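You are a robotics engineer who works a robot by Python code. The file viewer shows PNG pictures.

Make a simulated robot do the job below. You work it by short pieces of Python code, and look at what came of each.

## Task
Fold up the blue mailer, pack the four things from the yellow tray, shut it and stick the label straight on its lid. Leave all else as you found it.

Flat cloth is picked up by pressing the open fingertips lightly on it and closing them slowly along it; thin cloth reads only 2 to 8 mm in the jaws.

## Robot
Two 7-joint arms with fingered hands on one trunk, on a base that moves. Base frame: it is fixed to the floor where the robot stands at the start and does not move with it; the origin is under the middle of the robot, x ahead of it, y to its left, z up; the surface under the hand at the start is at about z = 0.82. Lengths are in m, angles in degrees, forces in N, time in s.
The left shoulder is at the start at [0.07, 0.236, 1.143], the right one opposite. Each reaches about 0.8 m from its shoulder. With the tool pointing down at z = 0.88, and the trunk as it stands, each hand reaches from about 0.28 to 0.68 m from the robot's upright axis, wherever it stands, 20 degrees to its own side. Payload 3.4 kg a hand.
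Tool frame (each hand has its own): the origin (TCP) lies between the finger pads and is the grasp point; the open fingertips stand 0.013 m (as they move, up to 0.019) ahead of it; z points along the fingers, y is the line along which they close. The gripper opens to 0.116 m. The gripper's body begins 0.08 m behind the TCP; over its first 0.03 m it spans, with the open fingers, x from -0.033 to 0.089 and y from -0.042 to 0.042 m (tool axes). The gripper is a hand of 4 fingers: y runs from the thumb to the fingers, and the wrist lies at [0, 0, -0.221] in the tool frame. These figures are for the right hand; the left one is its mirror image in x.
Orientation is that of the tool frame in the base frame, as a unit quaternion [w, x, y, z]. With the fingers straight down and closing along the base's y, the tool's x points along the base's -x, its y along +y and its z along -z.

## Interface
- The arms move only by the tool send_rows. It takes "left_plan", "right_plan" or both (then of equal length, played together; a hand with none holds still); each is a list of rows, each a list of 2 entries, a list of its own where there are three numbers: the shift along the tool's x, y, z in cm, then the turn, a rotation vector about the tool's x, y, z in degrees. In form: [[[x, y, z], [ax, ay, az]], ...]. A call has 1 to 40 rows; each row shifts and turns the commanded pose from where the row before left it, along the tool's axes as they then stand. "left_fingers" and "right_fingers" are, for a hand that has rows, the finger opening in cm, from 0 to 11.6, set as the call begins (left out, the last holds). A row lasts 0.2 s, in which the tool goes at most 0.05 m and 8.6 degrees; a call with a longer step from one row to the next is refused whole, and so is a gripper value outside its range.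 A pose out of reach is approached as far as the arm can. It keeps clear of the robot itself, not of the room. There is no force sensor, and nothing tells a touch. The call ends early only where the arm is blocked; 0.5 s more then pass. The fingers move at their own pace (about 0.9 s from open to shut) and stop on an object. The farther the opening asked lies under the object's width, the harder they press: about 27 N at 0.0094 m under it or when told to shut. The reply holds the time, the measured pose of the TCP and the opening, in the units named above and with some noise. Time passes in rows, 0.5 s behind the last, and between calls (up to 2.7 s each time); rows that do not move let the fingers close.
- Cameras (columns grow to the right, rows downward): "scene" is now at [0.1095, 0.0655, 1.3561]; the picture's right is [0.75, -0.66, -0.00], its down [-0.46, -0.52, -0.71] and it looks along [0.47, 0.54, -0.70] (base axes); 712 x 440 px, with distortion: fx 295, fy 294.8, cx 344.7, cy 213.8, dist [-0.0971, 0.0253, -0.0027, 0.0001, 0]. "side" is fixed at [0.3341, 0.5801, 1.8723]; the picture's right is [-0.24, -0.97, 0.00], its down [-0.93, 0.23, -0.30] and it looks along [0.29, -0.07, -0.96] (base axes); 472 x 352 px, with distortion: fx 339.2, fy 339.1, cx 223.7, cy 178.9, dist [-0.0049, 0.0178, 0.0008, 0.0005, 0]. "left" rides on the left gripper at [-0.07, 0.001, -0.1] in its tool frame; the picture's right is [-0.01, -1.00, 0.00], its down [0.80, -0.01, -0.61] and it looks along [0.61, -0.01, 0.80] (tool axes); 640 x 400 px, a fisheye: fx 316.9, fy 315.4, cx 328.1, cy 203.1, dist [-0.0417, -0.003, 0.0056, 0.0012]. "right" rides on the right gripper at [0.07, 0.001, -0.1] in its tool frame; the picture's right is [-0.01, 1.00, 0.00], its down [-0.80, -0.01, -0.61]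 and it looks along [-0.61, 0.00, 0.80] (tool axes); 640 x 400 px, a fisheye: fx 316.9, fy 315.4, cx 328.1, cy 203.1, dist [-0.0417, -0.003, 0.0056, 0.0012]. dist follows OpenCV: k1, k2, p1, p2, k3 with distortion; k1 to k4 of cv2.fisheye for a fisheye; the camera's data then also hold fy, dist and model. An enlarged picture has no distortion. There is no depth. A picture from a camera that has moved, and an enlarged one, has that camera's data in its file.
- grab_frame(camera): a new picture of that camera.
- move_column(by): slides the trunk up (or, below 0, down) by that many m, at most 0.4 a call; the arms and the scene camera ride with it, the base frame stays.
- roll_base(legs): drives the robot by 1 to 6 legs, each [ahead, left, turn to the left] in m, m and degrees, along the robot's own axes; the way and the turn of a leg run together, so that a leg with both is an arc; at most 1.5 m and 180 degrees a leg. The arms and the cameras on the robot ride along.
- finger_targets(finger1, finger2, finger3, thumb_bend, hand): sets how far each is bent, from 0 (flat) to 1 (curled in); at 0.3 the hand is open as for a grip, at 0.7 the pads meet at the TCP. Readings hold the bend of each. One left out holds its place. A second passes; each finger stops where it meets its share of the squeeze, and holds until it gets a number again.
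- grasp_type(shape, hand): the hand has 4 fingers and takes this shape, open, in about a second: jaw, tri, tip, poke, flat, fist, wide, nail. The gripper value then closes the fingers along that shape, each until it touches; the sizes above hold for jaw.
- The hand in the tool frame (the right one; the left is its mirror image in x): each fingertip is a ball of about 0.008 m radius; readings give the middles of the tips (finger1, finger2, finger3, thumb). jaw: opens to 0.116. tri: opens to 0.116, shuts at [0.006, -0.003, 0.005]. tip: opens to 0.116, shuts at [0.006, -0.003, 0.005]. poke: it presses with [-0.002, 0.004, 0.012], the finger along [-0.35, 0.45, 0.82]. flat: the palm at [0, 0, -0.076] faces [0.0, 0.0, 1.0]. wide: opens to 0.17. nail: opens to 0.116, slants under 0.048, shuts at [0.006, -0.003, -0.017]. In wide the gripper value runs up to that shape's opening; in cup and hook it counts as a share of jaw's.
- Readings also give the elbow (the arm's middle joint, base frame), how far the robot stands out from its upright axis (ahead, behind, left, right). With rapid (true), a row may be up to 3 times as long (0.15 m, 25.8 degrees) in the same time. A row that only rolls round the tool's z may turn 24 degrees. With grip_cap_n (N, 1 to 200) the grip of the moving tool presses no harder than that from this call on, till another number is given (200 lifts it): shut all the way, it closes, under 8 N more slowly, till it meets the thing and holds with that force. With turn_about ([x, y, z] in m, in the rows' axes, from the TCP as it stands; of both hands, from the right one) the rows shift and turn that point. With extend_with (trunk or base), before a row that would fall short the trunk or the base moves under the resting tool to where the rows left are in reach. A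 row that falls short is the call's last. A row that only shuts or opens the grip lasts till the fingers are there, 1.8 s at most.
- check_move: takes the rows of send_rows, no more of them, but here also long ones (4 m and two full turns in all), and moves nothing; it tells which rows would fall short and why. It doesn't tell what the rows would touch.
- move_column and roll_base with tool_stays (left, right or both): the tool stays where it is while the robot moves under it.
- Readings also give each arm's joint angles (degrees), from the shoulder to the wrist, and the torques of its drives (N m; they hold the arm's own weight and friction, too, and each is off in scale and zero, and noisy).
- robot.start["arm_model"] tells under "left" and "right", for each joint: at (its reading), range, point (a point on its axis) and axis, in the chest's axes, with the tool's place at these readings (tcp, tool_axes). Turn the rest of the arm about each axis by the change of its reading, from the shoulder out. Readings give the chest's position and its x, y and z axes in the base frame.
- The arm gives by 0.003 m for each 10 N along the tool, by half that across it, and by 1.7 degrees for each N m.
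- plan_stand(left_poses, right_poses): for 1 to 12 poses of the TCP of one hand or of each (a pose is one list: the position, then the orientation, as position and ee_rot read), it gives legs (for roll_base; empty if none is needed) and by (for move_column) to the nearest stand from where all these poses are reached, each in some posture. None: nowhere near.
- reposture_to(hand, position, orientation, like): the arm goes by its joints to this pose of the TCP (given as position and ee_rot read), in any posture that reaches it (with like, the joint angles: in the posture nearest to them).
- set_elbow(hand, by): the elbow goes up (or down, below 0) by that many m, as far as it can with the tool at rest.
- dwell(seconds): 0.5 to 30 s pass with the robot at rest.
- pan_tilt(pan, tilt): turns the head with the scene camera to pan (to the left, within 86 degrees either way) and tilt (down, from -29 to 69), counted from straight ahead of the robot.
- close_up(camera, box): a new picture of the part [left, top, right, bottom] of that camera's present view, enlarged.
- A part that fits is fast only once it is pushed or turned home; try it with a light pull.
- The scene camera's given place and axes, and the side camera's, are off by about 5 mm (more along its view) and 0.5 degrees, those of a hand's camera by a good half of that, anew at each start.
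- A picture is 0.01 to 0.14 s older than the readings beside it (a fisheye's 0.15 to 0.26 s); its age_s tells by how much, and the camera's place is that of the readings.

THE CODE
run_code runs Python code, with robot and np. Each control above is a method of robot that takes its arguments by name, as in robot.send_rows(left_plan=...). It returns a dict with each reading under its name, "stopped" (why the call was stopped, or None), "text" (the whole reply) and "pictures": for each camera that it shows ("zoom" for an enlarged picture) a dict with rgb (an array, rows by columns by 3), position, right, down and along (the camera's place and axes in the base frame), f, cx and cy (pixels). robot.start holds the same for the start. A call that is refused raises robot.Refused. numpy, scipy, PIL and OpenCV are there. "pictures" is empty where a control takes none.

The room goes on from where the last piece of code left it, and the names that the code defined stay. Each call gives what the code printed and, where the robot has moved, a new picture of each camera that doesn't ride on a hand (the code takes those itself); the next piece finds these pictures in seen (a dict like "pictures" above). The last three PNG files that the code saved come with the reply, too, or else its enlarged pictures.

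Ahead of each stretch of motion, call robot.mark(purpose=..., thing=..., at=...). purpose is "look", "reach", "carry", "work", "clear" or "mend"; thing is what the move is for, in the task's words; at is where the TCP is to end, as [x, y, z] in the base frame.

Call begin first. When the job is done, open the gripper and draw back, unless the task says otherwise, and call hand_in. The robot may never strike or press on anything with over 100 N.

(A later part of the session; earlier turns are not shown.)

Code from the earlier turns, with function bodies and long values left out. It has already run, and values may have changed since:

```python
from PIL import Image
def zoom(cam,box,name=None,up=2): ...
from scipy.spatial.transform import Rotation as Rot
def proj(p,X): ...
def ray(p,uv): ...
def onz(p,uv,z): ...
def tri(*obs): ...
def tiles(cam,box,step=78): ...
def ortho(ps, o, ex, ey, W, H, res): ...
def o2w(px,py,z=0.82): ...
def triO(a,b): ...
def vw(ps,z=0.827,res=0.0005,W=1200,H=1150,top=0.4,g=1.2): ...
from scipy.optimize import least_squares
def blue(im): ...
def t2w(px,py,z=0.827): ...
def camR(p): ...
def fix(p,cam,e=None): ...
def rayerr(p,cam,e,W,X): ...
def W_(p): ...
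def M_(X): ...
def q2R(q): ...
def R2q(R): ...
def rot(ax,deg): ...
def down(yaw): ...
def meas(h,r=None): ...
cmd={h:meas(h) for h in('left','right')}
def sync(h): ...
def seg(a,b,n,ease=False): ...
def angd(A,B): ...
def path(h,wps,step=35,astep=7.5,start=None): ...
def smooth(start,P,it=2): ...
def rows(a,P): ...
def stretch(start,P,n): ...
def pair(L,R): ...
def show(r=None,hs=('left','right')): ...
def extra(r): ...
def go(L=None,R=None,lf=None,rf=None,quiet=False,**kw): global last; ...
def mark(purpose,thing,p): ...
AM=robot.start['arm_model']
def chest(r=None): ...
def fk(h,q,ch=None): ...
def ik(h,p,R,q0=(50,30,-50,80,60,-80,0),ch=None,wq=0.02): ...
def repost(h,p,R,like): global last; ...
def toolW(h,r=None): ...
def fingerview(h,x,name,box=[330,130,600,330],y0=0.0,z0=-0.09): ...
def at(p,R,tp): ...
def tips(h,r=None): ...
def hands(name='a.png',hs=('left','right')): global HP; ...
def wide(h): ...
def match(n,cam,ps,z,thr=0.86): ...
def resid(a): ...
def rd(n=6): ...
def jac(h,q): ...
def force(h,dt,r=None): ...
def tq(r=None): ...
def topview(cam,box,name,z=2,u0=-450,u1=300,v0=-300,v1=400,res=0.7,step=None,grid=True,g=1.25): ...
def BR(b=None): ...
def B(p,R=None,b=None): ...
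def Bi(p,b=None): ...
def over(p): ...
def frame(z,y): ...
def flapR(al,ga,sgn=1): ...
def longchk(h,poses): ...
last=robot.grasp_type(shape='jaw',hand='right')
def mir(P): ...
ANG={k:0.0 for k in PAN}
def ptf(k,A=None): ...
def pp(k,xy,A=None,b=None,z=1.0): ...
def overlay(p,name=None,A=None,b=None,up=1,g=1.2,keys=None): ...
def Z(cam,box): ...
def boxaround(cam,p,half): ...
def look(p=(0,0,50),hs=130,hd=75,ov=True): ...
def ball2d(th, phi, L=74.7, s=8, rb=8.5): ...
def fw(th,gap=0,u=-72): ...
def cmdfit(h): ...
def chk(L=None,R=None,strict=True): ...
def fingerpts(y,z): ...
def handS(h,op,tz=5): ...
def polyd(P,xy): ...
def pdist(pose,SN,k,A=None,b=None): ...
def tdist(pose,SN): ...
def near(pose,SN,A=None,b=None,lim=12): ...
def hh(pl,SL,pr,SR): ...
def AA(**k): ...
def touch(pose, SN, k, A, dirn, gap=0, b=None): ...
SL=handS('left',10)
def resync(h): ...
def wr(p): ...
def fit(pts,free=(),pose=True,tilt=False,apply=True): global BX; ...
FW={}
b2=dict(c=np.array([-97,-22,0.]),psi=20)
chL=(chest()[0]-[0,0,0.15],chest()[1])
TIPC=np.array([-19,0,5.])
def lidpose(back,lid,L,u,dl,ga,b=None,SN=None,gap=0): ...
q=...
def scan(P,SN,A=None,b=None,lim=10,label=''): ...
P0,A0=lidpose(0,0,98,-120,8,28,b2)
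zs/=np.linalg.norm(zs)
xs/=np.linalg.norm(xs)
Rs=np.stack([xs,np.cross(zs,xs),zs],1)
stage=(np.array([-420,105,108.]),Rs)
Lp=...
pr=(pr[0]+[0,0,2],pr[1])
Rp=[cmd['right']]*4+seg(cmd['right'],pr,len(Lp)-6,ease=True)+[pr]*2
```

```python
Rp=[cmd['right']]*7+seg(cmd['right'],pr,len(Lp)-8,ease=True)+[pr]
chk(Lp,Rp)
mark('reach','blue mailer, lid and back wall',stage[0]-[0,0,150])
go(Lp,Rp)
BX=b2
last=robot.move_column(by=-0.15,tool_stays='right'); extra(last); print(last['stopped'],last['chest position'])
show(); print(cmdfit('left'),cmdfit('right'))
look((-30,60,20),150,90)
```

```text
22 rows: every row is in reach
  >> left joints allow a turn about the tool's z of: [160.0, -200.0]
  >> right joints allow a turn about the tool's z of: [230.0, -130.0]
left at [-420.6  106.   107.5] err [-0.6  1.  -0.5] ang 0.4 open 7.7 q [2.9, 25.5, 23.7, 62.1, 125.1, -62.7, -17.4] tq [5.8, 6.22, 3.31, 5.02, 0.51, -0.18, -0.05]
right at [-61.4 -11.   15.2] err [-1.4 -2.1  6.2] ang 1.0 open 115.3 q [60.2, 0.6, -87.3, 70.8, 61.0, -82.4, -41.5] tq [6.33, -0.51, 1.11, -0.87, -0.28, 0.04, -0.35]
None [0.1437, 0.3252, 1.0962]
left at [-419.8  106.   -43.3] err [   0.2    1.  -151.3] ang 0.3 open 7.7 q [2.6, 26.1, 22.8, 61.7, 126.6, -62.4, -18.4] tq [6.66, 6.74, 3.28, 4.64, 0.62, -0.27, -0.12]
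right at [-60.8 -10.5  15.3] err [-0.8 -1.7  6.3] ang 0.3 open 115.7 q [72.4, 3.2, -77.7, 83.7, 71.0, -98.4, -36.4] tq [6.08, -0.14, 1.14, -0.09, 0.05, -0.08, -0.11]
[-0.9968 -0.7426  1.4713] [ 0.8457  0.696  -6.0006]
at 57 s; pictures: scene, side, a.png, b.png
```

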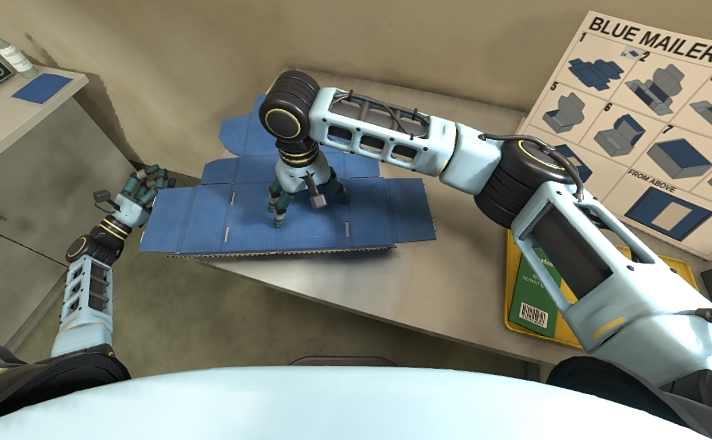

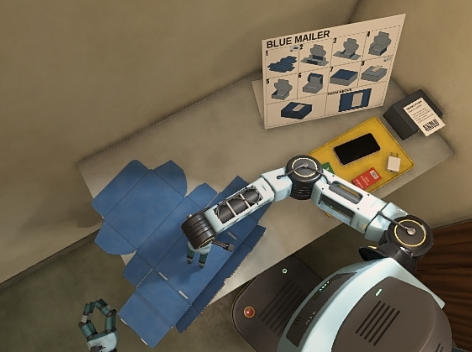

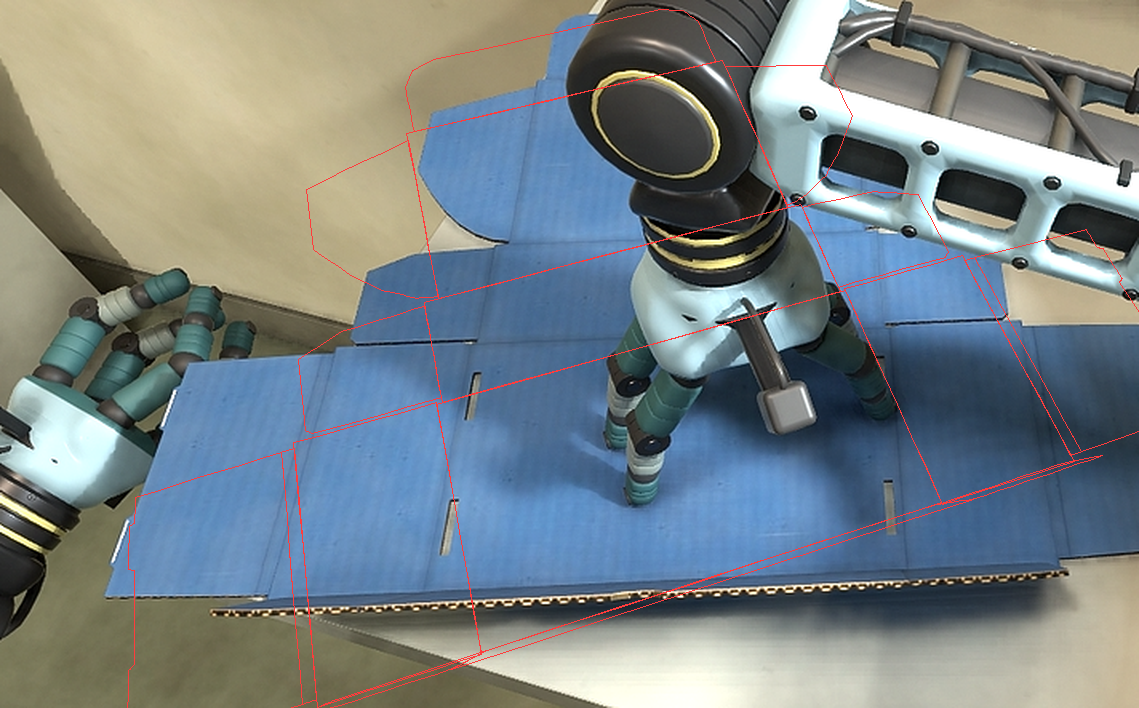

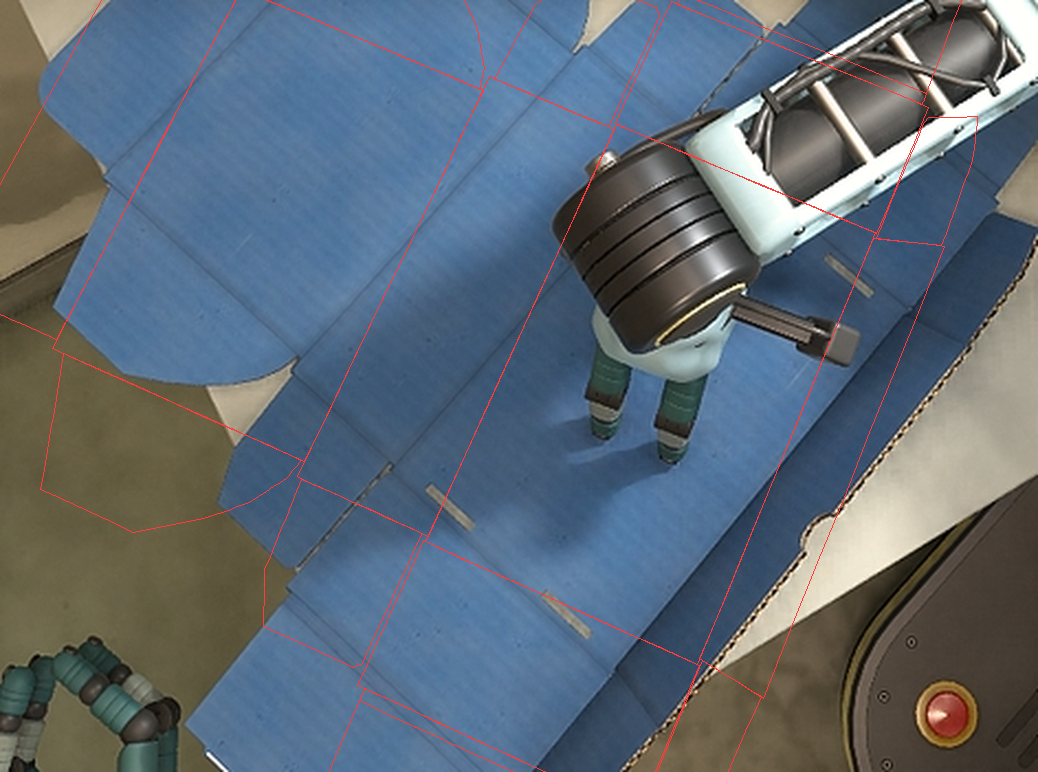

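```python
BX=dict(c=np.array([-100.8,-22.5,0.]),psi=2.4)
resync('left')
b3=dict(c=np.array([-133,-62,0.]),psi=8)
pr=B(Bi(cmd['right'][0]),BR().T@cmd['right'][1],b3); pr=(pr[0]+[0,0,2.5],pr[1])
Rp=seg(cmd['right'],pr,8,ease=True)
print(near(cmd['left'],SL,b=b3,lim=40))
chk(None,Rp)
mark('carry','blue mailer, lid to overhang the table',pr[0])
go(None,Rp)
BX=b3
look((-30,60,20),150,90)
```

```text
{'inL': (39.6, 'palm')}
8 rows: every row is in reach
  >> right joints allow a turn about the tool's z of: [210.0, -130.0]
left at [-420.4  106.5  -43.4] err [ 0.3  1.2 -1.6] ang 0.0 open 7.7 q [2.7, 26.1, 22.8, 61.4, 126.7, -62.6, -18.5] tq [6.34, 6.54, 3.0, 4.77, 0.6, -0.31, -0.09]
right at [-92.7 -43.1  16.3] err [1.  1.4 4.8] ang 0.7 open 115.4 q [72.0, -1.9, -79.2, 85.0, 70.3, -99.1, -35.4] tq [7.8, -4.16, 2.63, 0.77, 0.75, 0.48, -0.16]
at 59 s; pictures: scene, side, a.png, b.png
```

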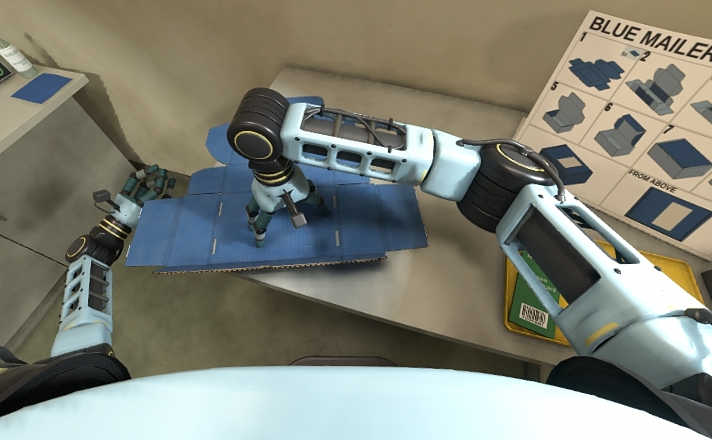

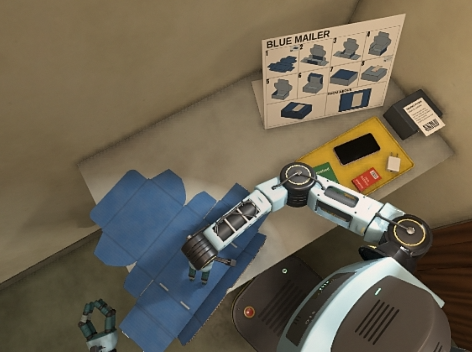

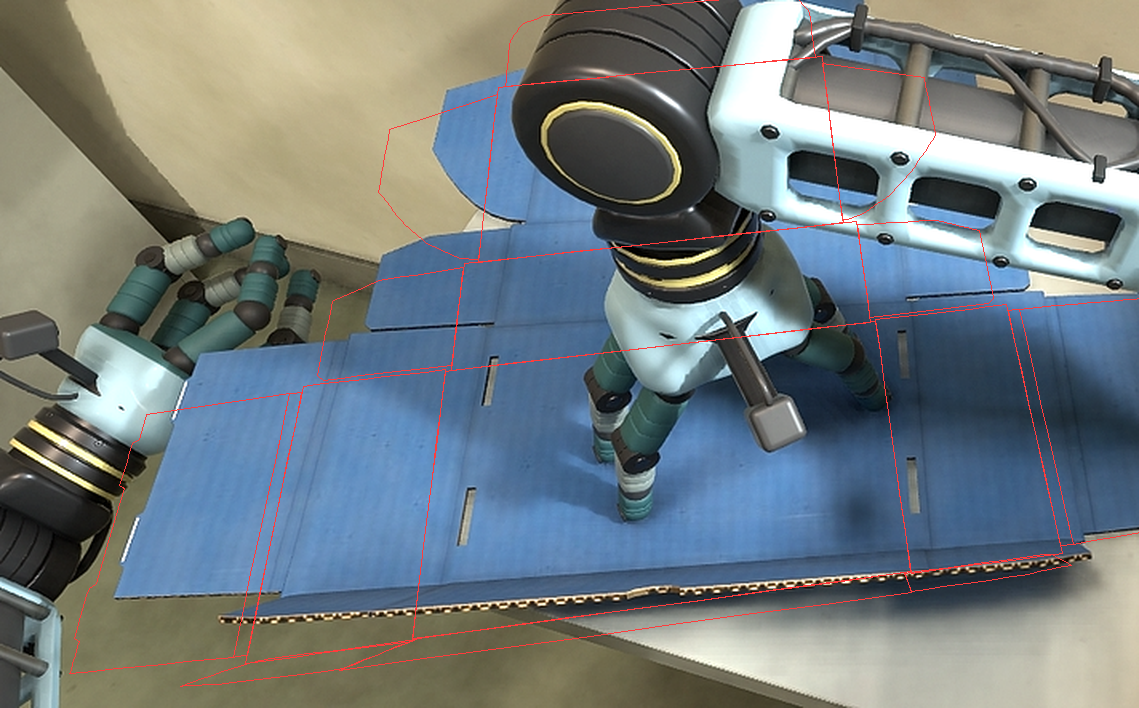

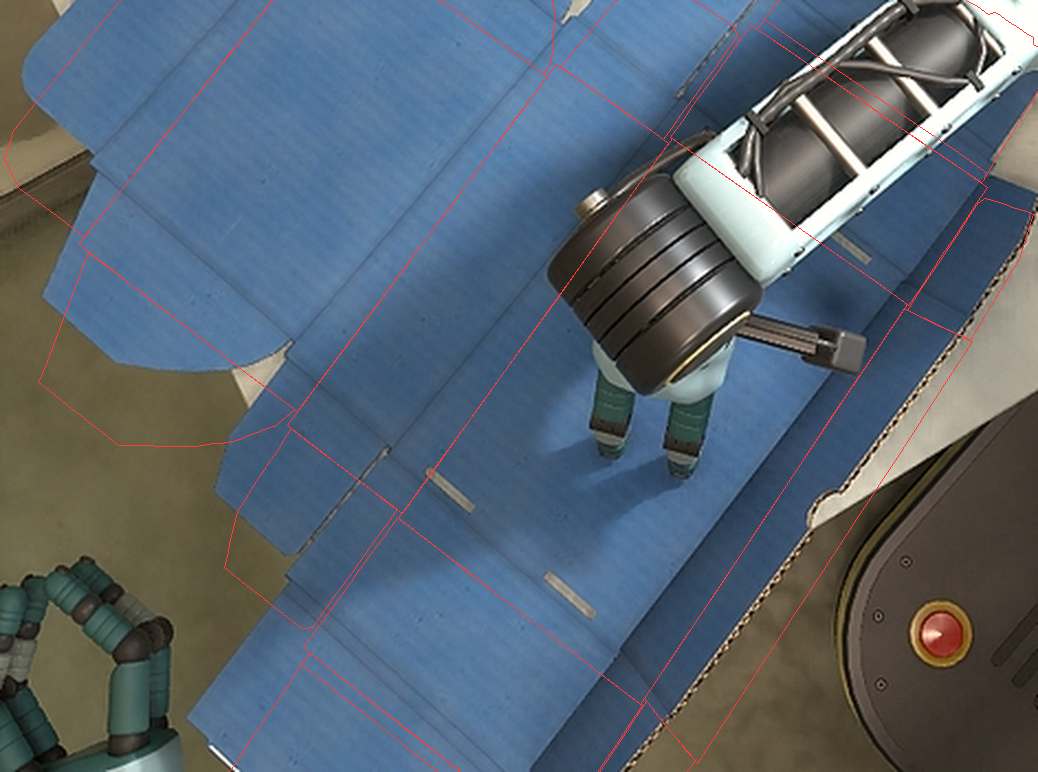

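```python
fit([('scene','base',(-111.5,40.5),(490,381)),('scene','base',(-111.5,-40.5),(466,516)),('scene','base',(111.5,-40.5),(913,486)),('scene','base',(111.5,40.5),(903,353)),('scene','feL',(-186.6,-133),(220,620)),
('side','base',(-111.5,40.5),(450,491)),('side','base',(-111.5,-40.5),(570,595)),('side','front',(0,-140),(815,503)),('side','flL',(-172,270),(44,296)),('side','lid',(-106.7,300),(91,165))],free=['front'])
print(Bi(meas('right')[0]),[np.round(Bi(t)) for t in tips('right')])
for dz in(0,-0.06,-0.12):
  ch=(chest()[0]+[0,0,dz],chest()[1])
  for u,L,ga,dl in[(-142,100,30,8),(-142,100,40,8),(-148,95,45,5)]:
    P_,A=lidpose(0,0,L,u,dl,ga)
    print(dz,u,L,ga,ik('left',*P_,q0=last['left_joint angles'],ch=ch),near(P_,SL,A,lim=20))
```

```text
c [-119.2  -43.1    0. ] psi 4.3 {'front': 59.3} res [1.  1.4 0.4 1.4 0.6 1.5 0.6 0.2 0.9 0.8]
[26.3703 -1.9719 16.3   ] [array([-26., -46.,  12.]), array([-42., -12.,  12.]), array([79., 43., 12.]), array([94.,  9., 12.])]
0 -142 100 30 (array([ 46.2,  21.2,  17.6,  11.4, 101.3, -84.9, -29.4]), np.float64(11.5), array([-338., -165.,  123.])) {'flL': (0.0, 'f1.16'), 'table': (16.1, 'th.6')}
0 -142 100 40 (array([ 31.3,  17.7,  15.1,  34.9, 111.9, -74.2, -23.4]), np.float64(0.0), array([-322., -208.,   72.])) {'lid': (19.4, 'th.16'), 'flL': (0.0, 'f1.16'), 'table': (6.7, 'th.6')}
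0 -148 95 45 (array([ 21.2,  17.3,  14. ,  52.2, 112.6, -64.2, -16.4]), np.float64(0.0), array([-320., -247.,   46.])) {'beL': (15.0, 'palm'), 'flL': (0.0, 'f1.16'), 'inL': (4.1, 'wrist'), 'table': (6.1, 'th.6')}
-0.06 -142 100 30 (array([ 37.7,  20.8,  14.3,  35.5, 106.9, -83. , -13.7]), np.float64(0.0), array([-335., -189.,   35.])) {'flL': (0.0, 'f1.16'), 'table': (16.1, 'th.6')}
-0.06 -142 100 40 (array([ 23.8,  18.9,  13.3,  57.1, 112.1, -67.4,  -8.5]), np.float64(0.0), array([-327., -237.,   -5.])) {'lid': (19.4, 'th.16'), 'flL': (0.0, 'f1.16'), 'table': (6.7, 'th.6')}
-0.06 -148 95 45 (array([ 17.1,  19.2,  13.4,  68.3, 109.6, -59.4,  -3. ]), np.float64(0.0), array([-328., -264.,  -19.])) {'beL': (15.0, 'palm'), 'flL': (0.0, 'f1.16'), 'inL': (4.1, 'wrist'), 'table': (6.1, 'th.6')}
-0.12 -142 100 30 (array([ 32.7,  22.3,  12.9,  54. , 108.9, -78.1,  -0.2]), np.float64(0.0), array([-341., -207.,  -38.])) {'flL': (0.0, 'f1.16'), 'table': (16.1, 'th.6')}
-0.12 -142 100 40 (array([ 22. ,  21. ,  13. ,  69.9, 109.6, -63.4,   3.5]), np.float64(0.0), array([-336., -245.,  -66.])) {'lid': (19.4, 'th.16'), 'flL': (0.0, 'f1.16'), 'table': (6.7, 'th.6')}
-0.12 -148 95 45 (array([ 16.5,  21.4,  13.6,  79.1, 105.1, -56.7,   9.5]), np.float64(0.0), array([-338., -268.,  -76.])) {'beL': (15.0, 'palm'), 'flL': (0.0, 'f1.16'), 'inL': (4.1, 'wrist'), 'table': (6.1, 'th.6')}
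at 59 s; pictures: none, as the robot has not moved
```

```python
mark('reach','blue mailer, lid and back wall',cmd['left'][0])
last=robot.roll_base(legs=[[0,0.115,0]],tool_stays='both'); extra(last); print(last['stopped'],last['robot x, y, heading'])
show(); print(cmdfit('left'),cmdfit('right'))
def armnear(h,q,A=None,b=None,lim=40,ch=None):
    pts=fk(h,q,ch)[2]; e,w=pts[3],pts[5]; s=pts[1]
    S=np.array([(*(e+(w-e)*t),r) for t,r in zip(np.linspace(0,1,8),[58,50,45,42,42,42,45,56])]+[(*(s+(e-s)*t),55) for t in(0.5,0.75)])
    return near((np.zeros(3),np.eye(3)),(S,['elbow']+['fore']*6+['wrist','upper','upper']),A,b,lim)
print(np.round(fk('left',last['left_joint angles'])[2]),armnear('left',last['left_joint angles'],lim=100))
q=last['left_joint angles']
for back,lid,L,u,dl,ga in [(0,0,100,-138,8,30),(15,8,96,-134,10,30),(30,15,88,-122,12,26),(55,20,78,-112,15,18),(80,20,70,-110,18,5),(110,20,65,-110,22,0),(135,20,55,-110,28,0),(150,10,45,-110,30,0)]:
    P_,A=lidpose(back,lid,L,u,dl,ga)
    q,e,el=ik('left',*P_,q0=q)
    print(back,np.round(P_[0]),q,e,el,near(P_,SL,A),armnear('left',q,A))
look((-30,60,20),150,90)
```

```text
None [0.0815, 0.4188, 32.8]
left at [-421.5  106.   -44.2] err [-0.7  0.7 -2.4] ang 0.2 open 7.7 q [-6.5, 14.9, 16.8, 83.2, 120.8, -47.9, -16.0] tq [4.95, 2.91, 2.27, 5.89, 0.45, -0.17, -0.08]
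right at [-95.3 -44.   15.9] err [-1.7  0.5  4.4] ang 0.4 open 115.6 q [69.2, 21.0, -75.9, 106.6, 72.7, -101.1, -37.7] tq [6.77, -0.2, 2.06, 0.52, 0.61, -0.13, -0.05]
[0.9084 0.1016 1.3864] [ 1.0054  0.4236 -0.6015]
[[-281. -368.  274.]
 [-348. -368.  274.]
 [-369. -377.  196.]
 [-426. -369.   11.]
 [-462. -284.  -31.]
 [-524.  -90.  -61.]
 [-498.  -42.  -56.]] {'inL': (80.4, 'fore'), 'table': (94.8, 'fore')}
0 [-278.  196.  -28.] [ 31.8   9.1   9.   39.6 107.7 -72.4 -21.3] 0.0 [-394. -201.   60.] {'flL': (0.0, 'f1.16')} {'inL': (-10.8, 'fore'), 'table': (29.5, 'fore')}
15 [-273.  193.   31.] [ 39.3   9.1   8.9  29.7 116.3 -83.  -45.7] 0.0 [-394. -175.   84.] {'flL': (0.0, 'th.16'), 'table': (7.4, 'f3.11')} {'inL': (-9.8, 'fore'), 'table': (36.6, 'fore')}
30 [-259.  170.   80.] [ 50.4   9.4   8.2  16.1 115.4 -97.9 -67. ] 0.0 [-395. -142.  125.] {'lid': (4.2, 'th.16'), 'flL': (-0.0, 'th.16')} {'inL': (8.4, 'fore')}
55 [-243.  115.  131.] [  44.7    8.8    7.1   40.3  111.7 -107.6  -77.2] 0.0 [-392. -157.  103.] {'lid': (0.1, 'th.16'), 'flL': (-0.0, 'th.16')} {'inL': (35.1, 'fore')}
80 [-236.   53.  149.] [  36.5    9.8    7.1   70.7  103.4 -112.4  -80.6] 0.0 [-397. -185.   75.] {'lid': (0.3, 'th.16'), 'flL': (-0.0, 'f1.16')} {'inL': (31.5, 'elbow')}
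110 [-229.  -21.  140.] [  23.6   10.     8.9  100.7   97.  -114.8  -94.8] 0.0 [-399. -234.   40.] {'lid': (0.6, 'th.16'), 'flL': (-0.0, 'th.16')} {'inL': (38.1, 'fore')}
135 [-223.  -66.  103.] [  12.1   10.3    9.1  118.    88.2 -115.  -116.4] 0.0 [-400. -283.   18.] {'lid': (0.6, 'th.16'), 'flL': (0.0, 'th.16')} {}
150 [-222.  -73.   80.] [   8.2    9.9    8.8  120.4   83.8 -114.4 -123.7] 0.0 [-398. -301.   13.] {'lid': (0.6, 'th.16'), 'flL': (0.0, 'th.16')} {}
at 62 s; pictures: scene, side, a.png, b.png
```

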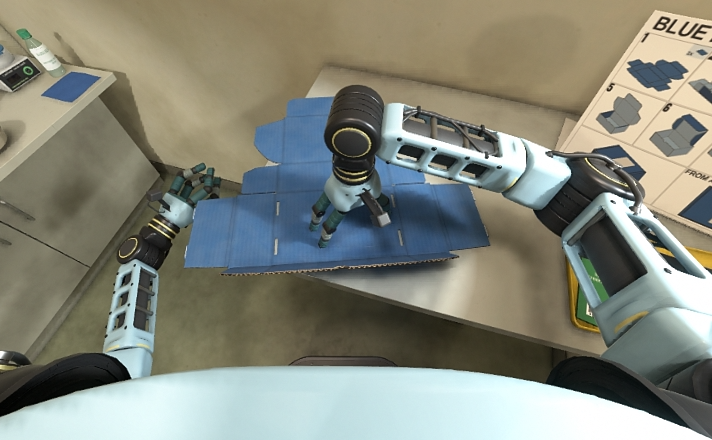

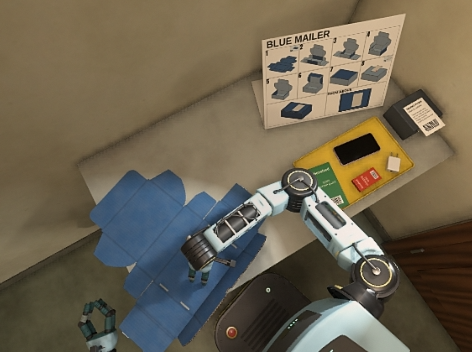

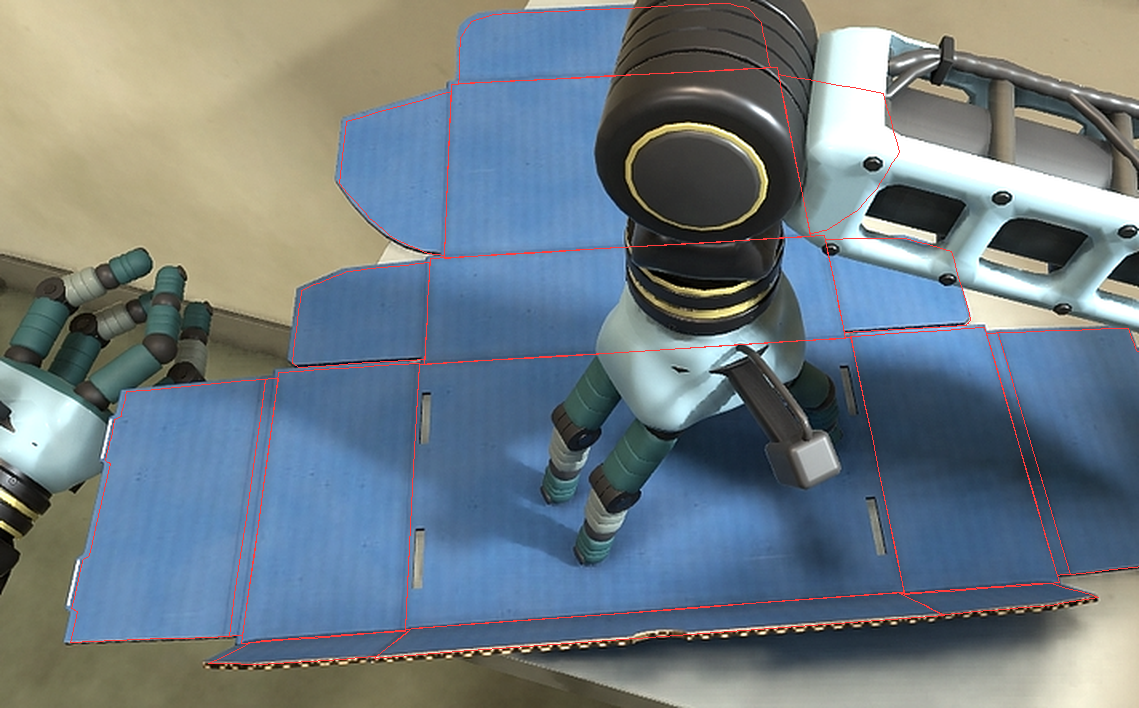

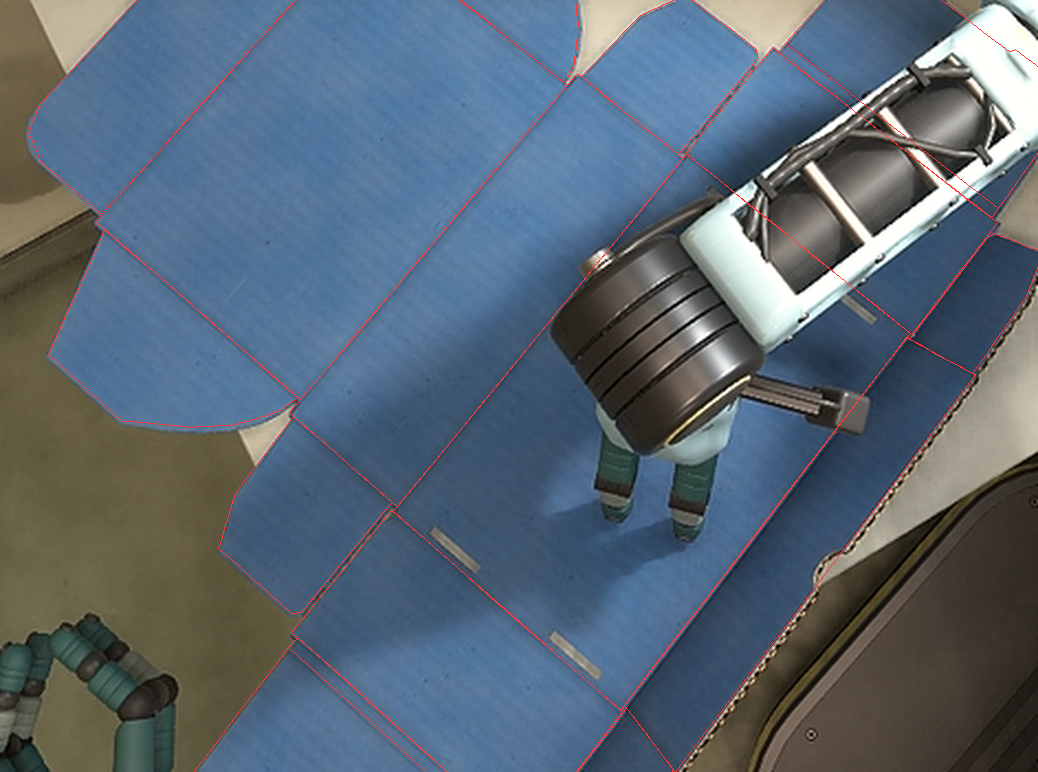

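```python
def ik3(h,p,R,q0,j3,ch=None):
    lim=np.array(AM[h]['range']); q0=np.clip(np.array(q0,float),lim[:,0]+1,lim[:,1]-1)
    def f(q):
        a,b,_=fk(h,q,ch); return np.r_[a-np.array(p),3*np.degrees(Rot.from_matrix(R.T@b).as_rotvec()),0.3*(q[2]-j3)]
    s=least_squares(f,q0,bounds=(lim[:,0],lim[:,1])); return np.round(s.x,1),round(np.linalg.norm(f(s.x)[:6]),1),np.round(fk(h,s.x,ch)[2][3])
for back,lid,L,u,dl,ga in [(0,0,100,-138,8,30),(15,8,96,-134,10,30)]:
    P_,A=lidpose(back,lid,L,u,dl,ga); q=last['left_joint angles']
    for j3 in(0,-15,-30,-45,-60):
        q,e,el=ik3('left',*P_,q,j3); print(back,q,e,el,armnear('left',q,A,lim=60))
q=last['left_joint angles']
for j3 in(0,-15,-30,-45):
    q,e,el=ik3('left',*cmd['left'],q,j3); print('now',q,e,el)
```

```text
0 [ 31.5  12.5   0.   39.6 117.3 -69.5 -22.6] 0.0 [-406. -203.   62.] {'feL': (57.5, 'elbow'), 'inL': (-4.3, 'fore'), 'table': (36.7, 'fore')}
0 [ 32.3  18.1 -15.   39.6 133.5 -65.4 -25.8] 0.0 [-424. -204.   68.] {'inL': (6.7, 'fore'), 'table': (50.3, 'fore')}
0 [ 34.5  23.1 -30.   39.6 149.8 -62.4 -30. ] 0.0 [-440. -201.   77.] {'inL': (13.2, 'fore'), 'table': (59.2, 'fore')}
0 [ 37.5  26.7 -43.3  39.5 164.  -60.8 -34.3] 0.1 [-452. -196.   86.] {'inL': (17.6, 'fore')}
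0 [ 37.7  26.7 -43.5  39.3 164.  -60.9 -34.2] 0.6 [-452. -196.   87.] {'inL': (17.7, 'fore')}
15 [ 39.2  11.6  -0.   29.7 125.5 -81.1 -46.9] 0.0 [-401. -176.   85.] {'feL': (51.6, 'elbow'), 'inL': (-6.5, 'fore'), 'table': (40.8, 'fore')}
15 [ 39.7  15.7 -15.   29.7 140.9 -78.3 -49.5] 0.0 [-413. -176.   88.] {'inL': (-1.3, 'fore'), 'table': (49.4, 'fore')}
15 [ 41.3  19.4 -30.   29.7 156.2 -76.4 -52.7] 0.0 [-424. -175.   94.] {'inL': (3.3, 'fore'), 'table': (59.0, 'fore')}
15 [ 42.7  21.  -37.8  29.4 164.  -76.  -54.5] 0.3 [-428. -173.   98.] {'inL': (5.6, 'fore')}
15 [ 43.1  20.8 -38.1  28.7 164.  -76.4 -54.5] 0.9 [-427. -172.   99.] {'inL': (5.2, 'fore')}
now [ -9.   32.    0.   83.  152.5 -37.2 -32.5] 0.0 [-493. -375.   41.]
now [ -8.7  37.1  -5.5  82.9 164.  -35.5 -39.7] 0.2 [-510. -371.   53.]
now [ -8.6  37.2  -5.6  82.8 164.  -35.5 -39.6] 0.6 [-511. -371.   53.]
now [ -8.5  37.3  -5.7  82.8 164.  -35.5 -39.5] 1.0 [-511. -371.   53.]
at 62 s; pictures: none, as the robot has not moved
```

```python
resync('left');resync('right')
P0,A0=lidpose(0,0,100,-138,8,30,gap=8)
mid=(P0[0]-P0[1][:,2]*45+[-12,8,-3],P0[1])
Lp=smooth(cmd['left'],path('left',[mid,P0+(14,)],step=22),1)
scan(Lp,SL,lim=25)
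hold=(np.r_[cmd['right'][0][:2],9.5],cmd['right'][1])
Rp=seg(cmd['right'],hold,3)+[hold]*(len(Lp)-3)
chk(Lp,Rp)
mark('reach','blue mailer, lid and back wall',P0[0])
go(Lp,Rp)
print(armnear('left',last['left_joint angles'],lim=60))
look((-150,60,0),130,80); hands('c.png',('left',))
```

```text
{'flL': (8.0, 'f1.16', 9), 'table': (12.4, 'th.6', 9), 'lid': (21.1, 'th.16', 9)}
10 rows: every row is in reach
  >> left joints allow a turn about the tool's z of: [150.0, -200.0]
  >> right joints allow a turn about the tool's z of: [210.0, -130.0]
left at [-278.   196.1  -35. ] err [-0.3  0.5  0.5] ang 0.1 open 7.7 q [32.0, 11.9, 1.0, 37.4, 116.7, -70.5, -24.4] tq [11.92, -2.08, 1.22, 5.56, 0.63, -0.27, -0.08]
right at [-94.6 -44.6  14.5] err [-0.2 -1.1  5. ] ang 0.3 open 114.9 q [69.0, 21.2, -75.8, 106.7, 72.8, -100.9, -37.9] tq [5.84, -1.18, 1.35, 0.02, 0.23, 0.61, 0.02]
{'feL': (54.5, 'elbow'), 'inL': (-6.8, 'fore'), 'table': (34.6, 'fore')}
at 65 s; pictures: scene, side, a.png, b.png, c.png
```

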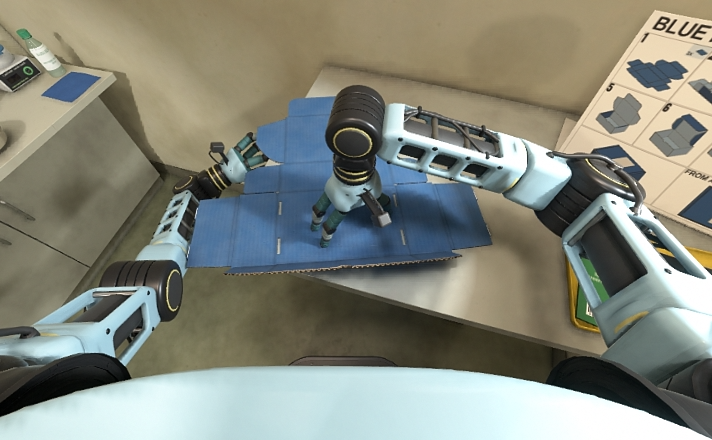

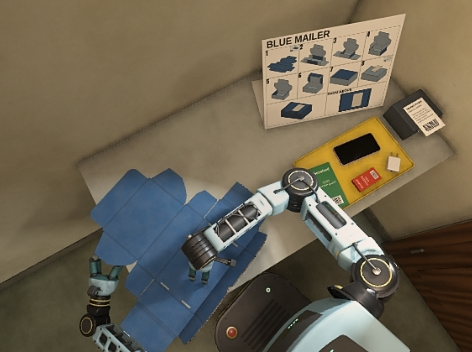

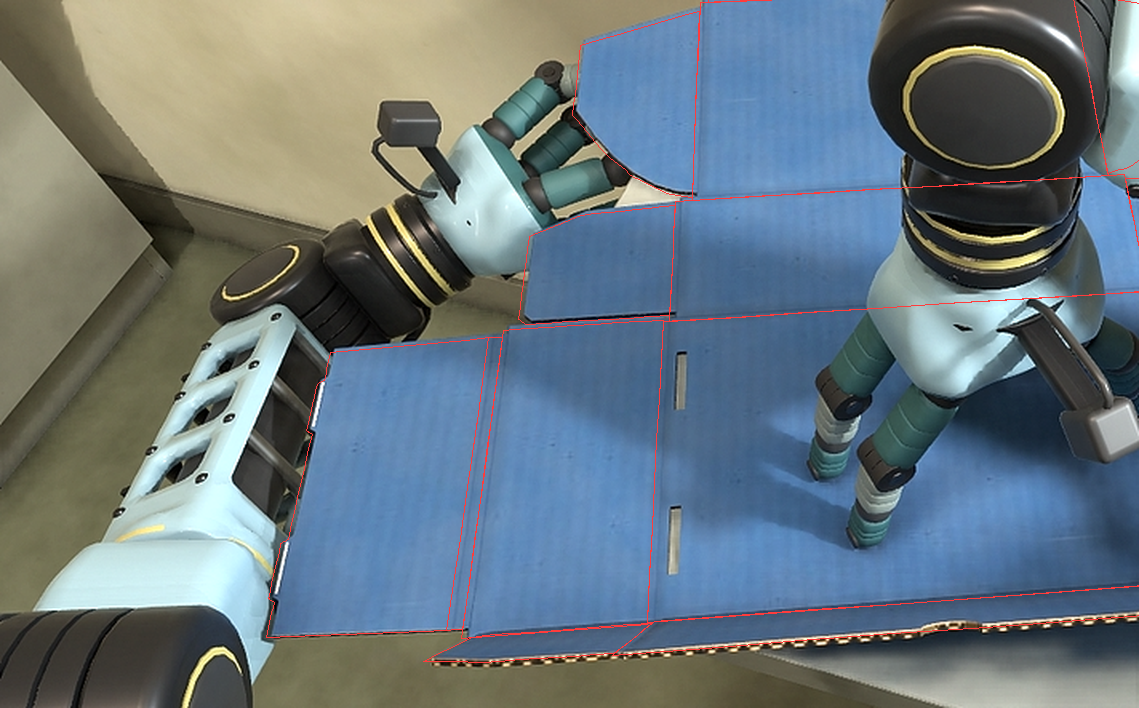

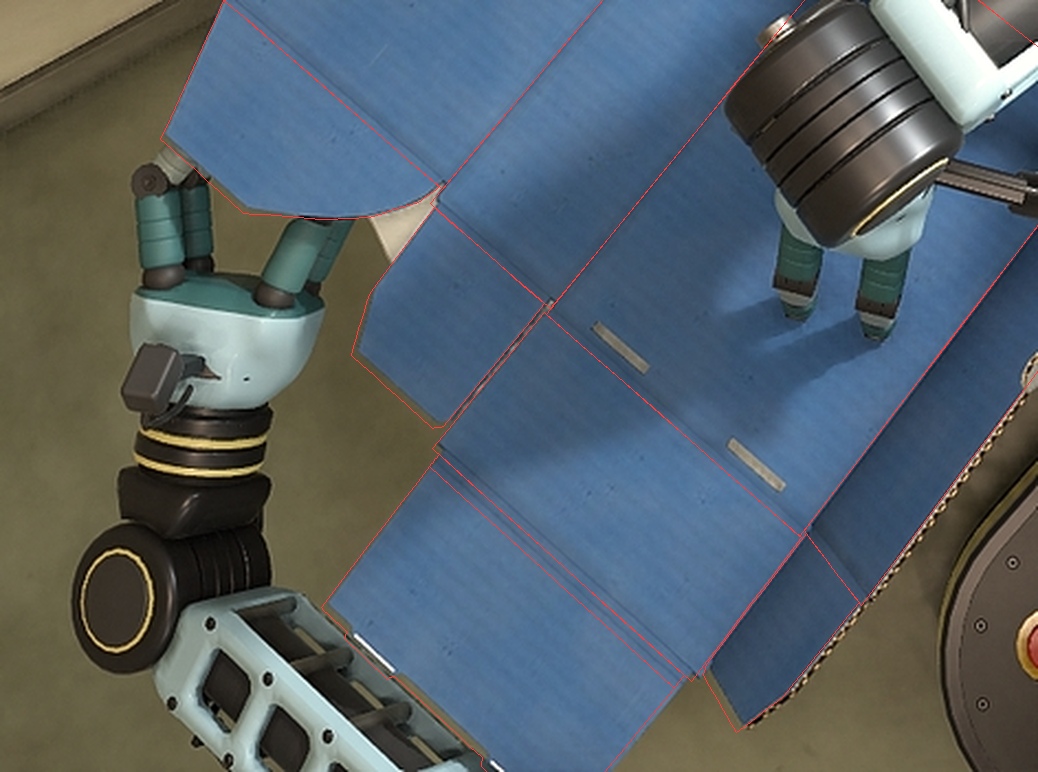

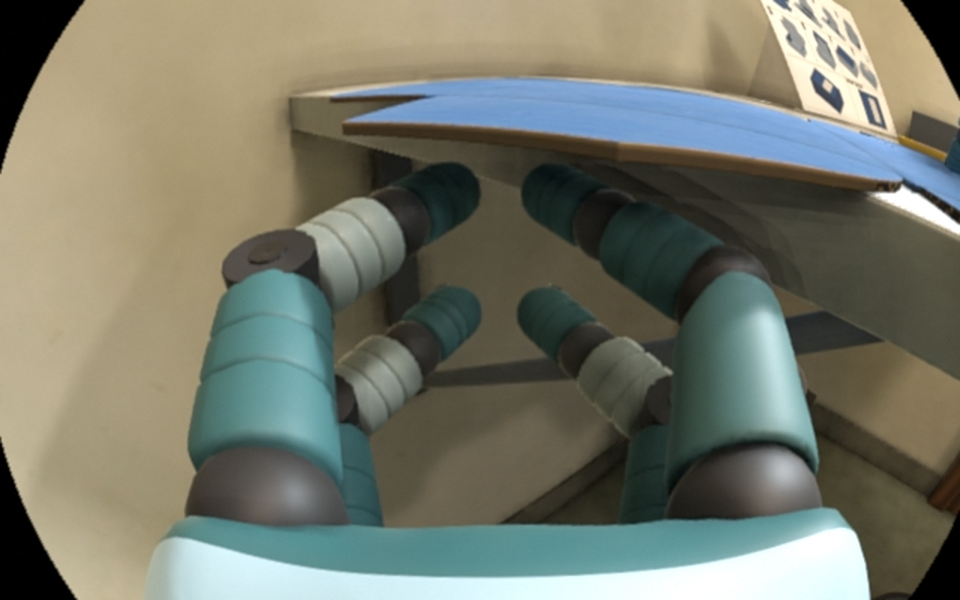

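```python
BX=dict(c=BX['c']+[2,0,0],psi=BX['psi'])
mark('work','blue mailer, back wall',lidpose(55,18,70,-112,12,14)[0][0])
last=robot.set_elbow(hand='left',by=0.022); extra(last); show(); print(armnear('left',last['left_joint angles'],lim=60))
keys=[(0,0,100,-139,8,30),(8,4,95,-139,7,28),(16,8,88,-136,6,26),(30,13,76,-124,7,22),(45,16,70,-114,10,18),(58,18,68,-112,12,14)]
wp=[lidpose(*k)[0] for k in keys]
for k,w in zip(keys,wp): print(near(w,SL,AA(back=k[0],lid=k[1])))
Lp=path('left',[w+(12,) for w in wp],astep=5)
n1=len(path('left',[w+(12,) for w in wp[:4]],astep=5))
chk(Lp)
go(Lp[:n1])
ANG.update(back=30,lid=13)
look((-50,120,50),140,85); hands('c.png',('left',))
```

```text
left at [-276.2  195.8  -36.6] err [ 1.5  0.1 -1.1] ang 0.1 open 7.7 q [35.7, 23.9, -35.6, 37.9, 156.1, -62.4, -33.2] tq [12.52, 2.35, 3.4, 3.53, 0.56, -0.53, -0.15]
right at [-92.9 -44.8  15.6] err [ 1.5 -1.2  6.1] ang 0.2 open 115.5 q [69.1, 21.1, -75.9, 106.7, 72.7, -101.1, -37.7] tq [5.64, -1.55, 1.05, -0.35, 0.61, 0.57, 0.0]
{'inL': (12.6, 'fore'), 'table': (58.0, 'fore')}
{'flL': (0.0, 'f1.16'), 'table': (11.4, 'th.6')}
{'flL': (0.0, 'f1.16'), 'table': (9.5, 'f3.16')}
{'flL': (0.0, 'th.16'), 'table': (7.9, 'f3.13')}
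{'lid': (6.3, 'th.16'), 'flL': (0.0, 'f1.16'), 'table': (11.0, 'f3.6')}
{'lid': (0.6, 'th.16'), 'flL': (-0.0, 'f1.16')}
{'lid': (0.3, 'th.16'), 'flL': (0.0, 'f1.16')}
19 rows: every row is in reach
  >> left joints allow a turn about the tool's z of: [110.0, -230.0]
left at [-258.1  162.6   69.6] err [1.5 0.5 0.7] ang 0.4 open 9.7 q [37.6, 20.4, -19.6, 42.6, 141.4, -81.7, -59.5] tq [12.55, 1.06, 2.85, 5.37, 0.64, -0.71, -0.1]
right at [-92.8 -44.7  15.6] err [ 1.5 -1.1  6.1] ang 0.2 open 115.9 q [69.2, 21.1, -75.9, 106.8, 72.8, -101.2, -37.7] tq [5.21, -2.04, 1.05, -0.13, 0.54, 0.76, 0.03]
at 68 s; pictures: scene, side, a.png, b.png, c.png
```

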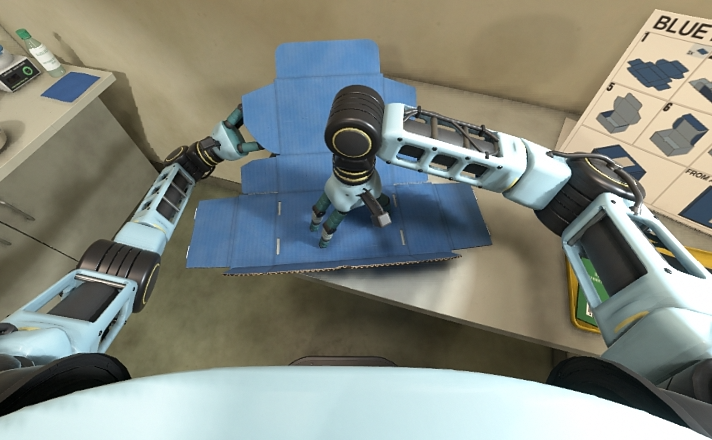

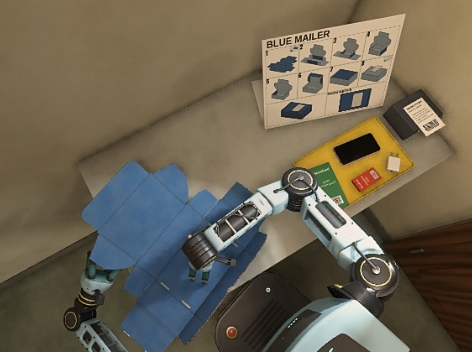

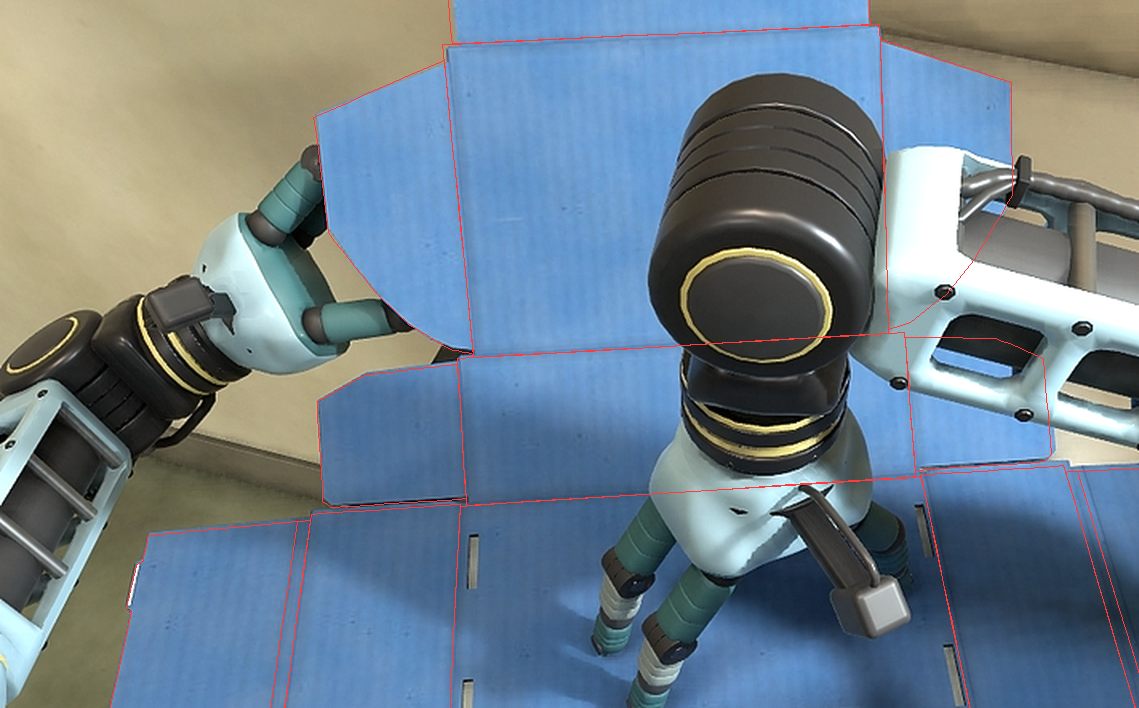

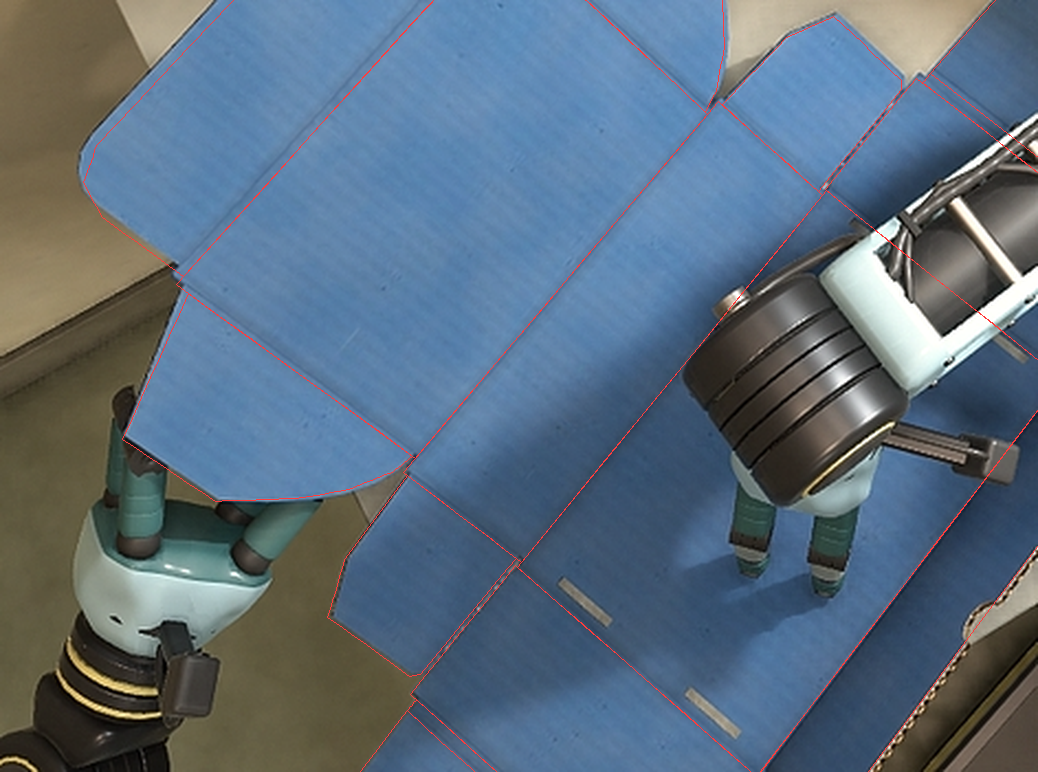

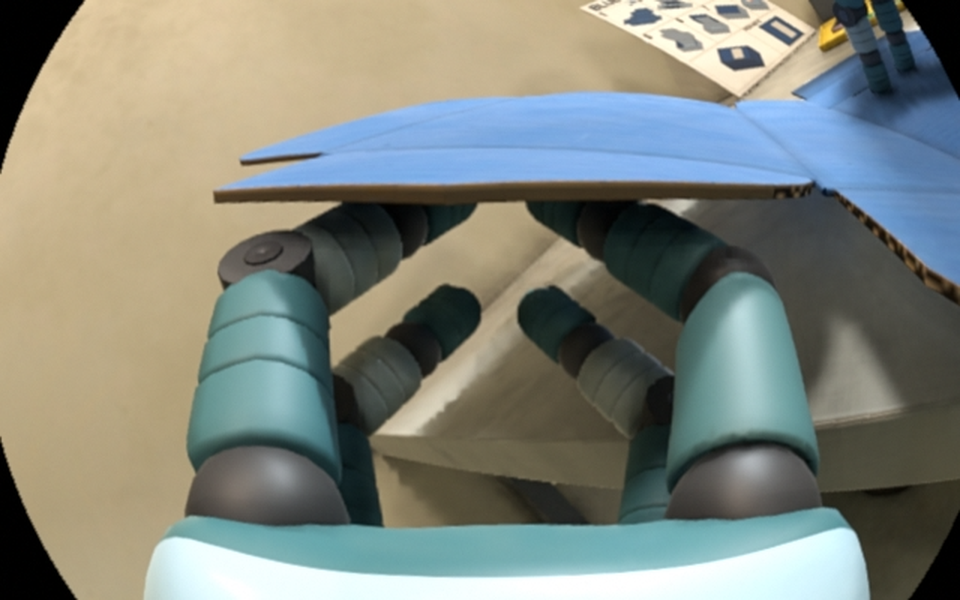

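```python
rest=Lp[n1:]+path('left',[lidpose(63,15,68,-112,12,12)[0]],start=Lp[-1],step=12)
back_=path('left',[lidpose(45,10,70,-114,10,18)[0],lidpose(28,3,72,-120,9,22)[0]],start=rest[-1],step=16)
scan(back_[-1:],SL,AA(back=28,lid=3))
chk(rest+back_)
go(rest+rest[-1:])
ANG.update(back=63,lid=15)
look((-50,100,80),140,85); Image.open('b.png').save('c.png')
go(back_)
ANG.update(back=28,lid=3)
look((-50,120,50),140,85)
```

```text
{'lid': (3.3, 'th.16', 0), 'flL': (-0.0, 'f1.16', 0), 'table': (-6.3, 'f3.6', 0)}
17 rows: every row is in reach
  >> left joints allow a turn about the tool's z of: [100.0, -260.0]
left at [-241.3  102.5  128.1] err [-0.   2.4 -0.3] ang 0.2 open 8.8 q [38.9, 23.9, -18.5, 56.8, 133.9, -93.1, -78.4] tq [13.35, 0.59, 3.26, 4.88, 0.82, -0.27, -0.11]
right at [-93.1 -44.9  15.7] err [ 1.3 -1.3  6.2] ang 0.2 open 116.0 q [69.2, 21.0, -75.9, 106.7, 72.8, -101.2, -37.6] tq [5.43, -1.35, 1.36, -0.3, 0.4, 0.83, -0.05]
  >> left joints allow a turn about the tool's z of: [120.0, -230.0]
left at [-253.8  166.3   54.7] err [1.3 1.1 6.2] ang 0.4 open 8.3 q [36.6, 19.8, -19.9, 42.3, 141.0, -78.8, -49.1] tq [4.4, 2.42, -0.52, -0.28, -2.34, 1.13, -0.62]
right at [-93.8 -44.9  16.1] err [ 0.6 -1.3  6.6] ang 0.4 open 115.9 q [69.0, 20.9, -76.1, 106.3, 72.4, -100.8, -37.9] tq [5.86, -1.5, 0.97, 0.17, 0.9, 0.2, -0.01]
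at 73 s; pictures: scene, side, c.png, a.png, b.png
```

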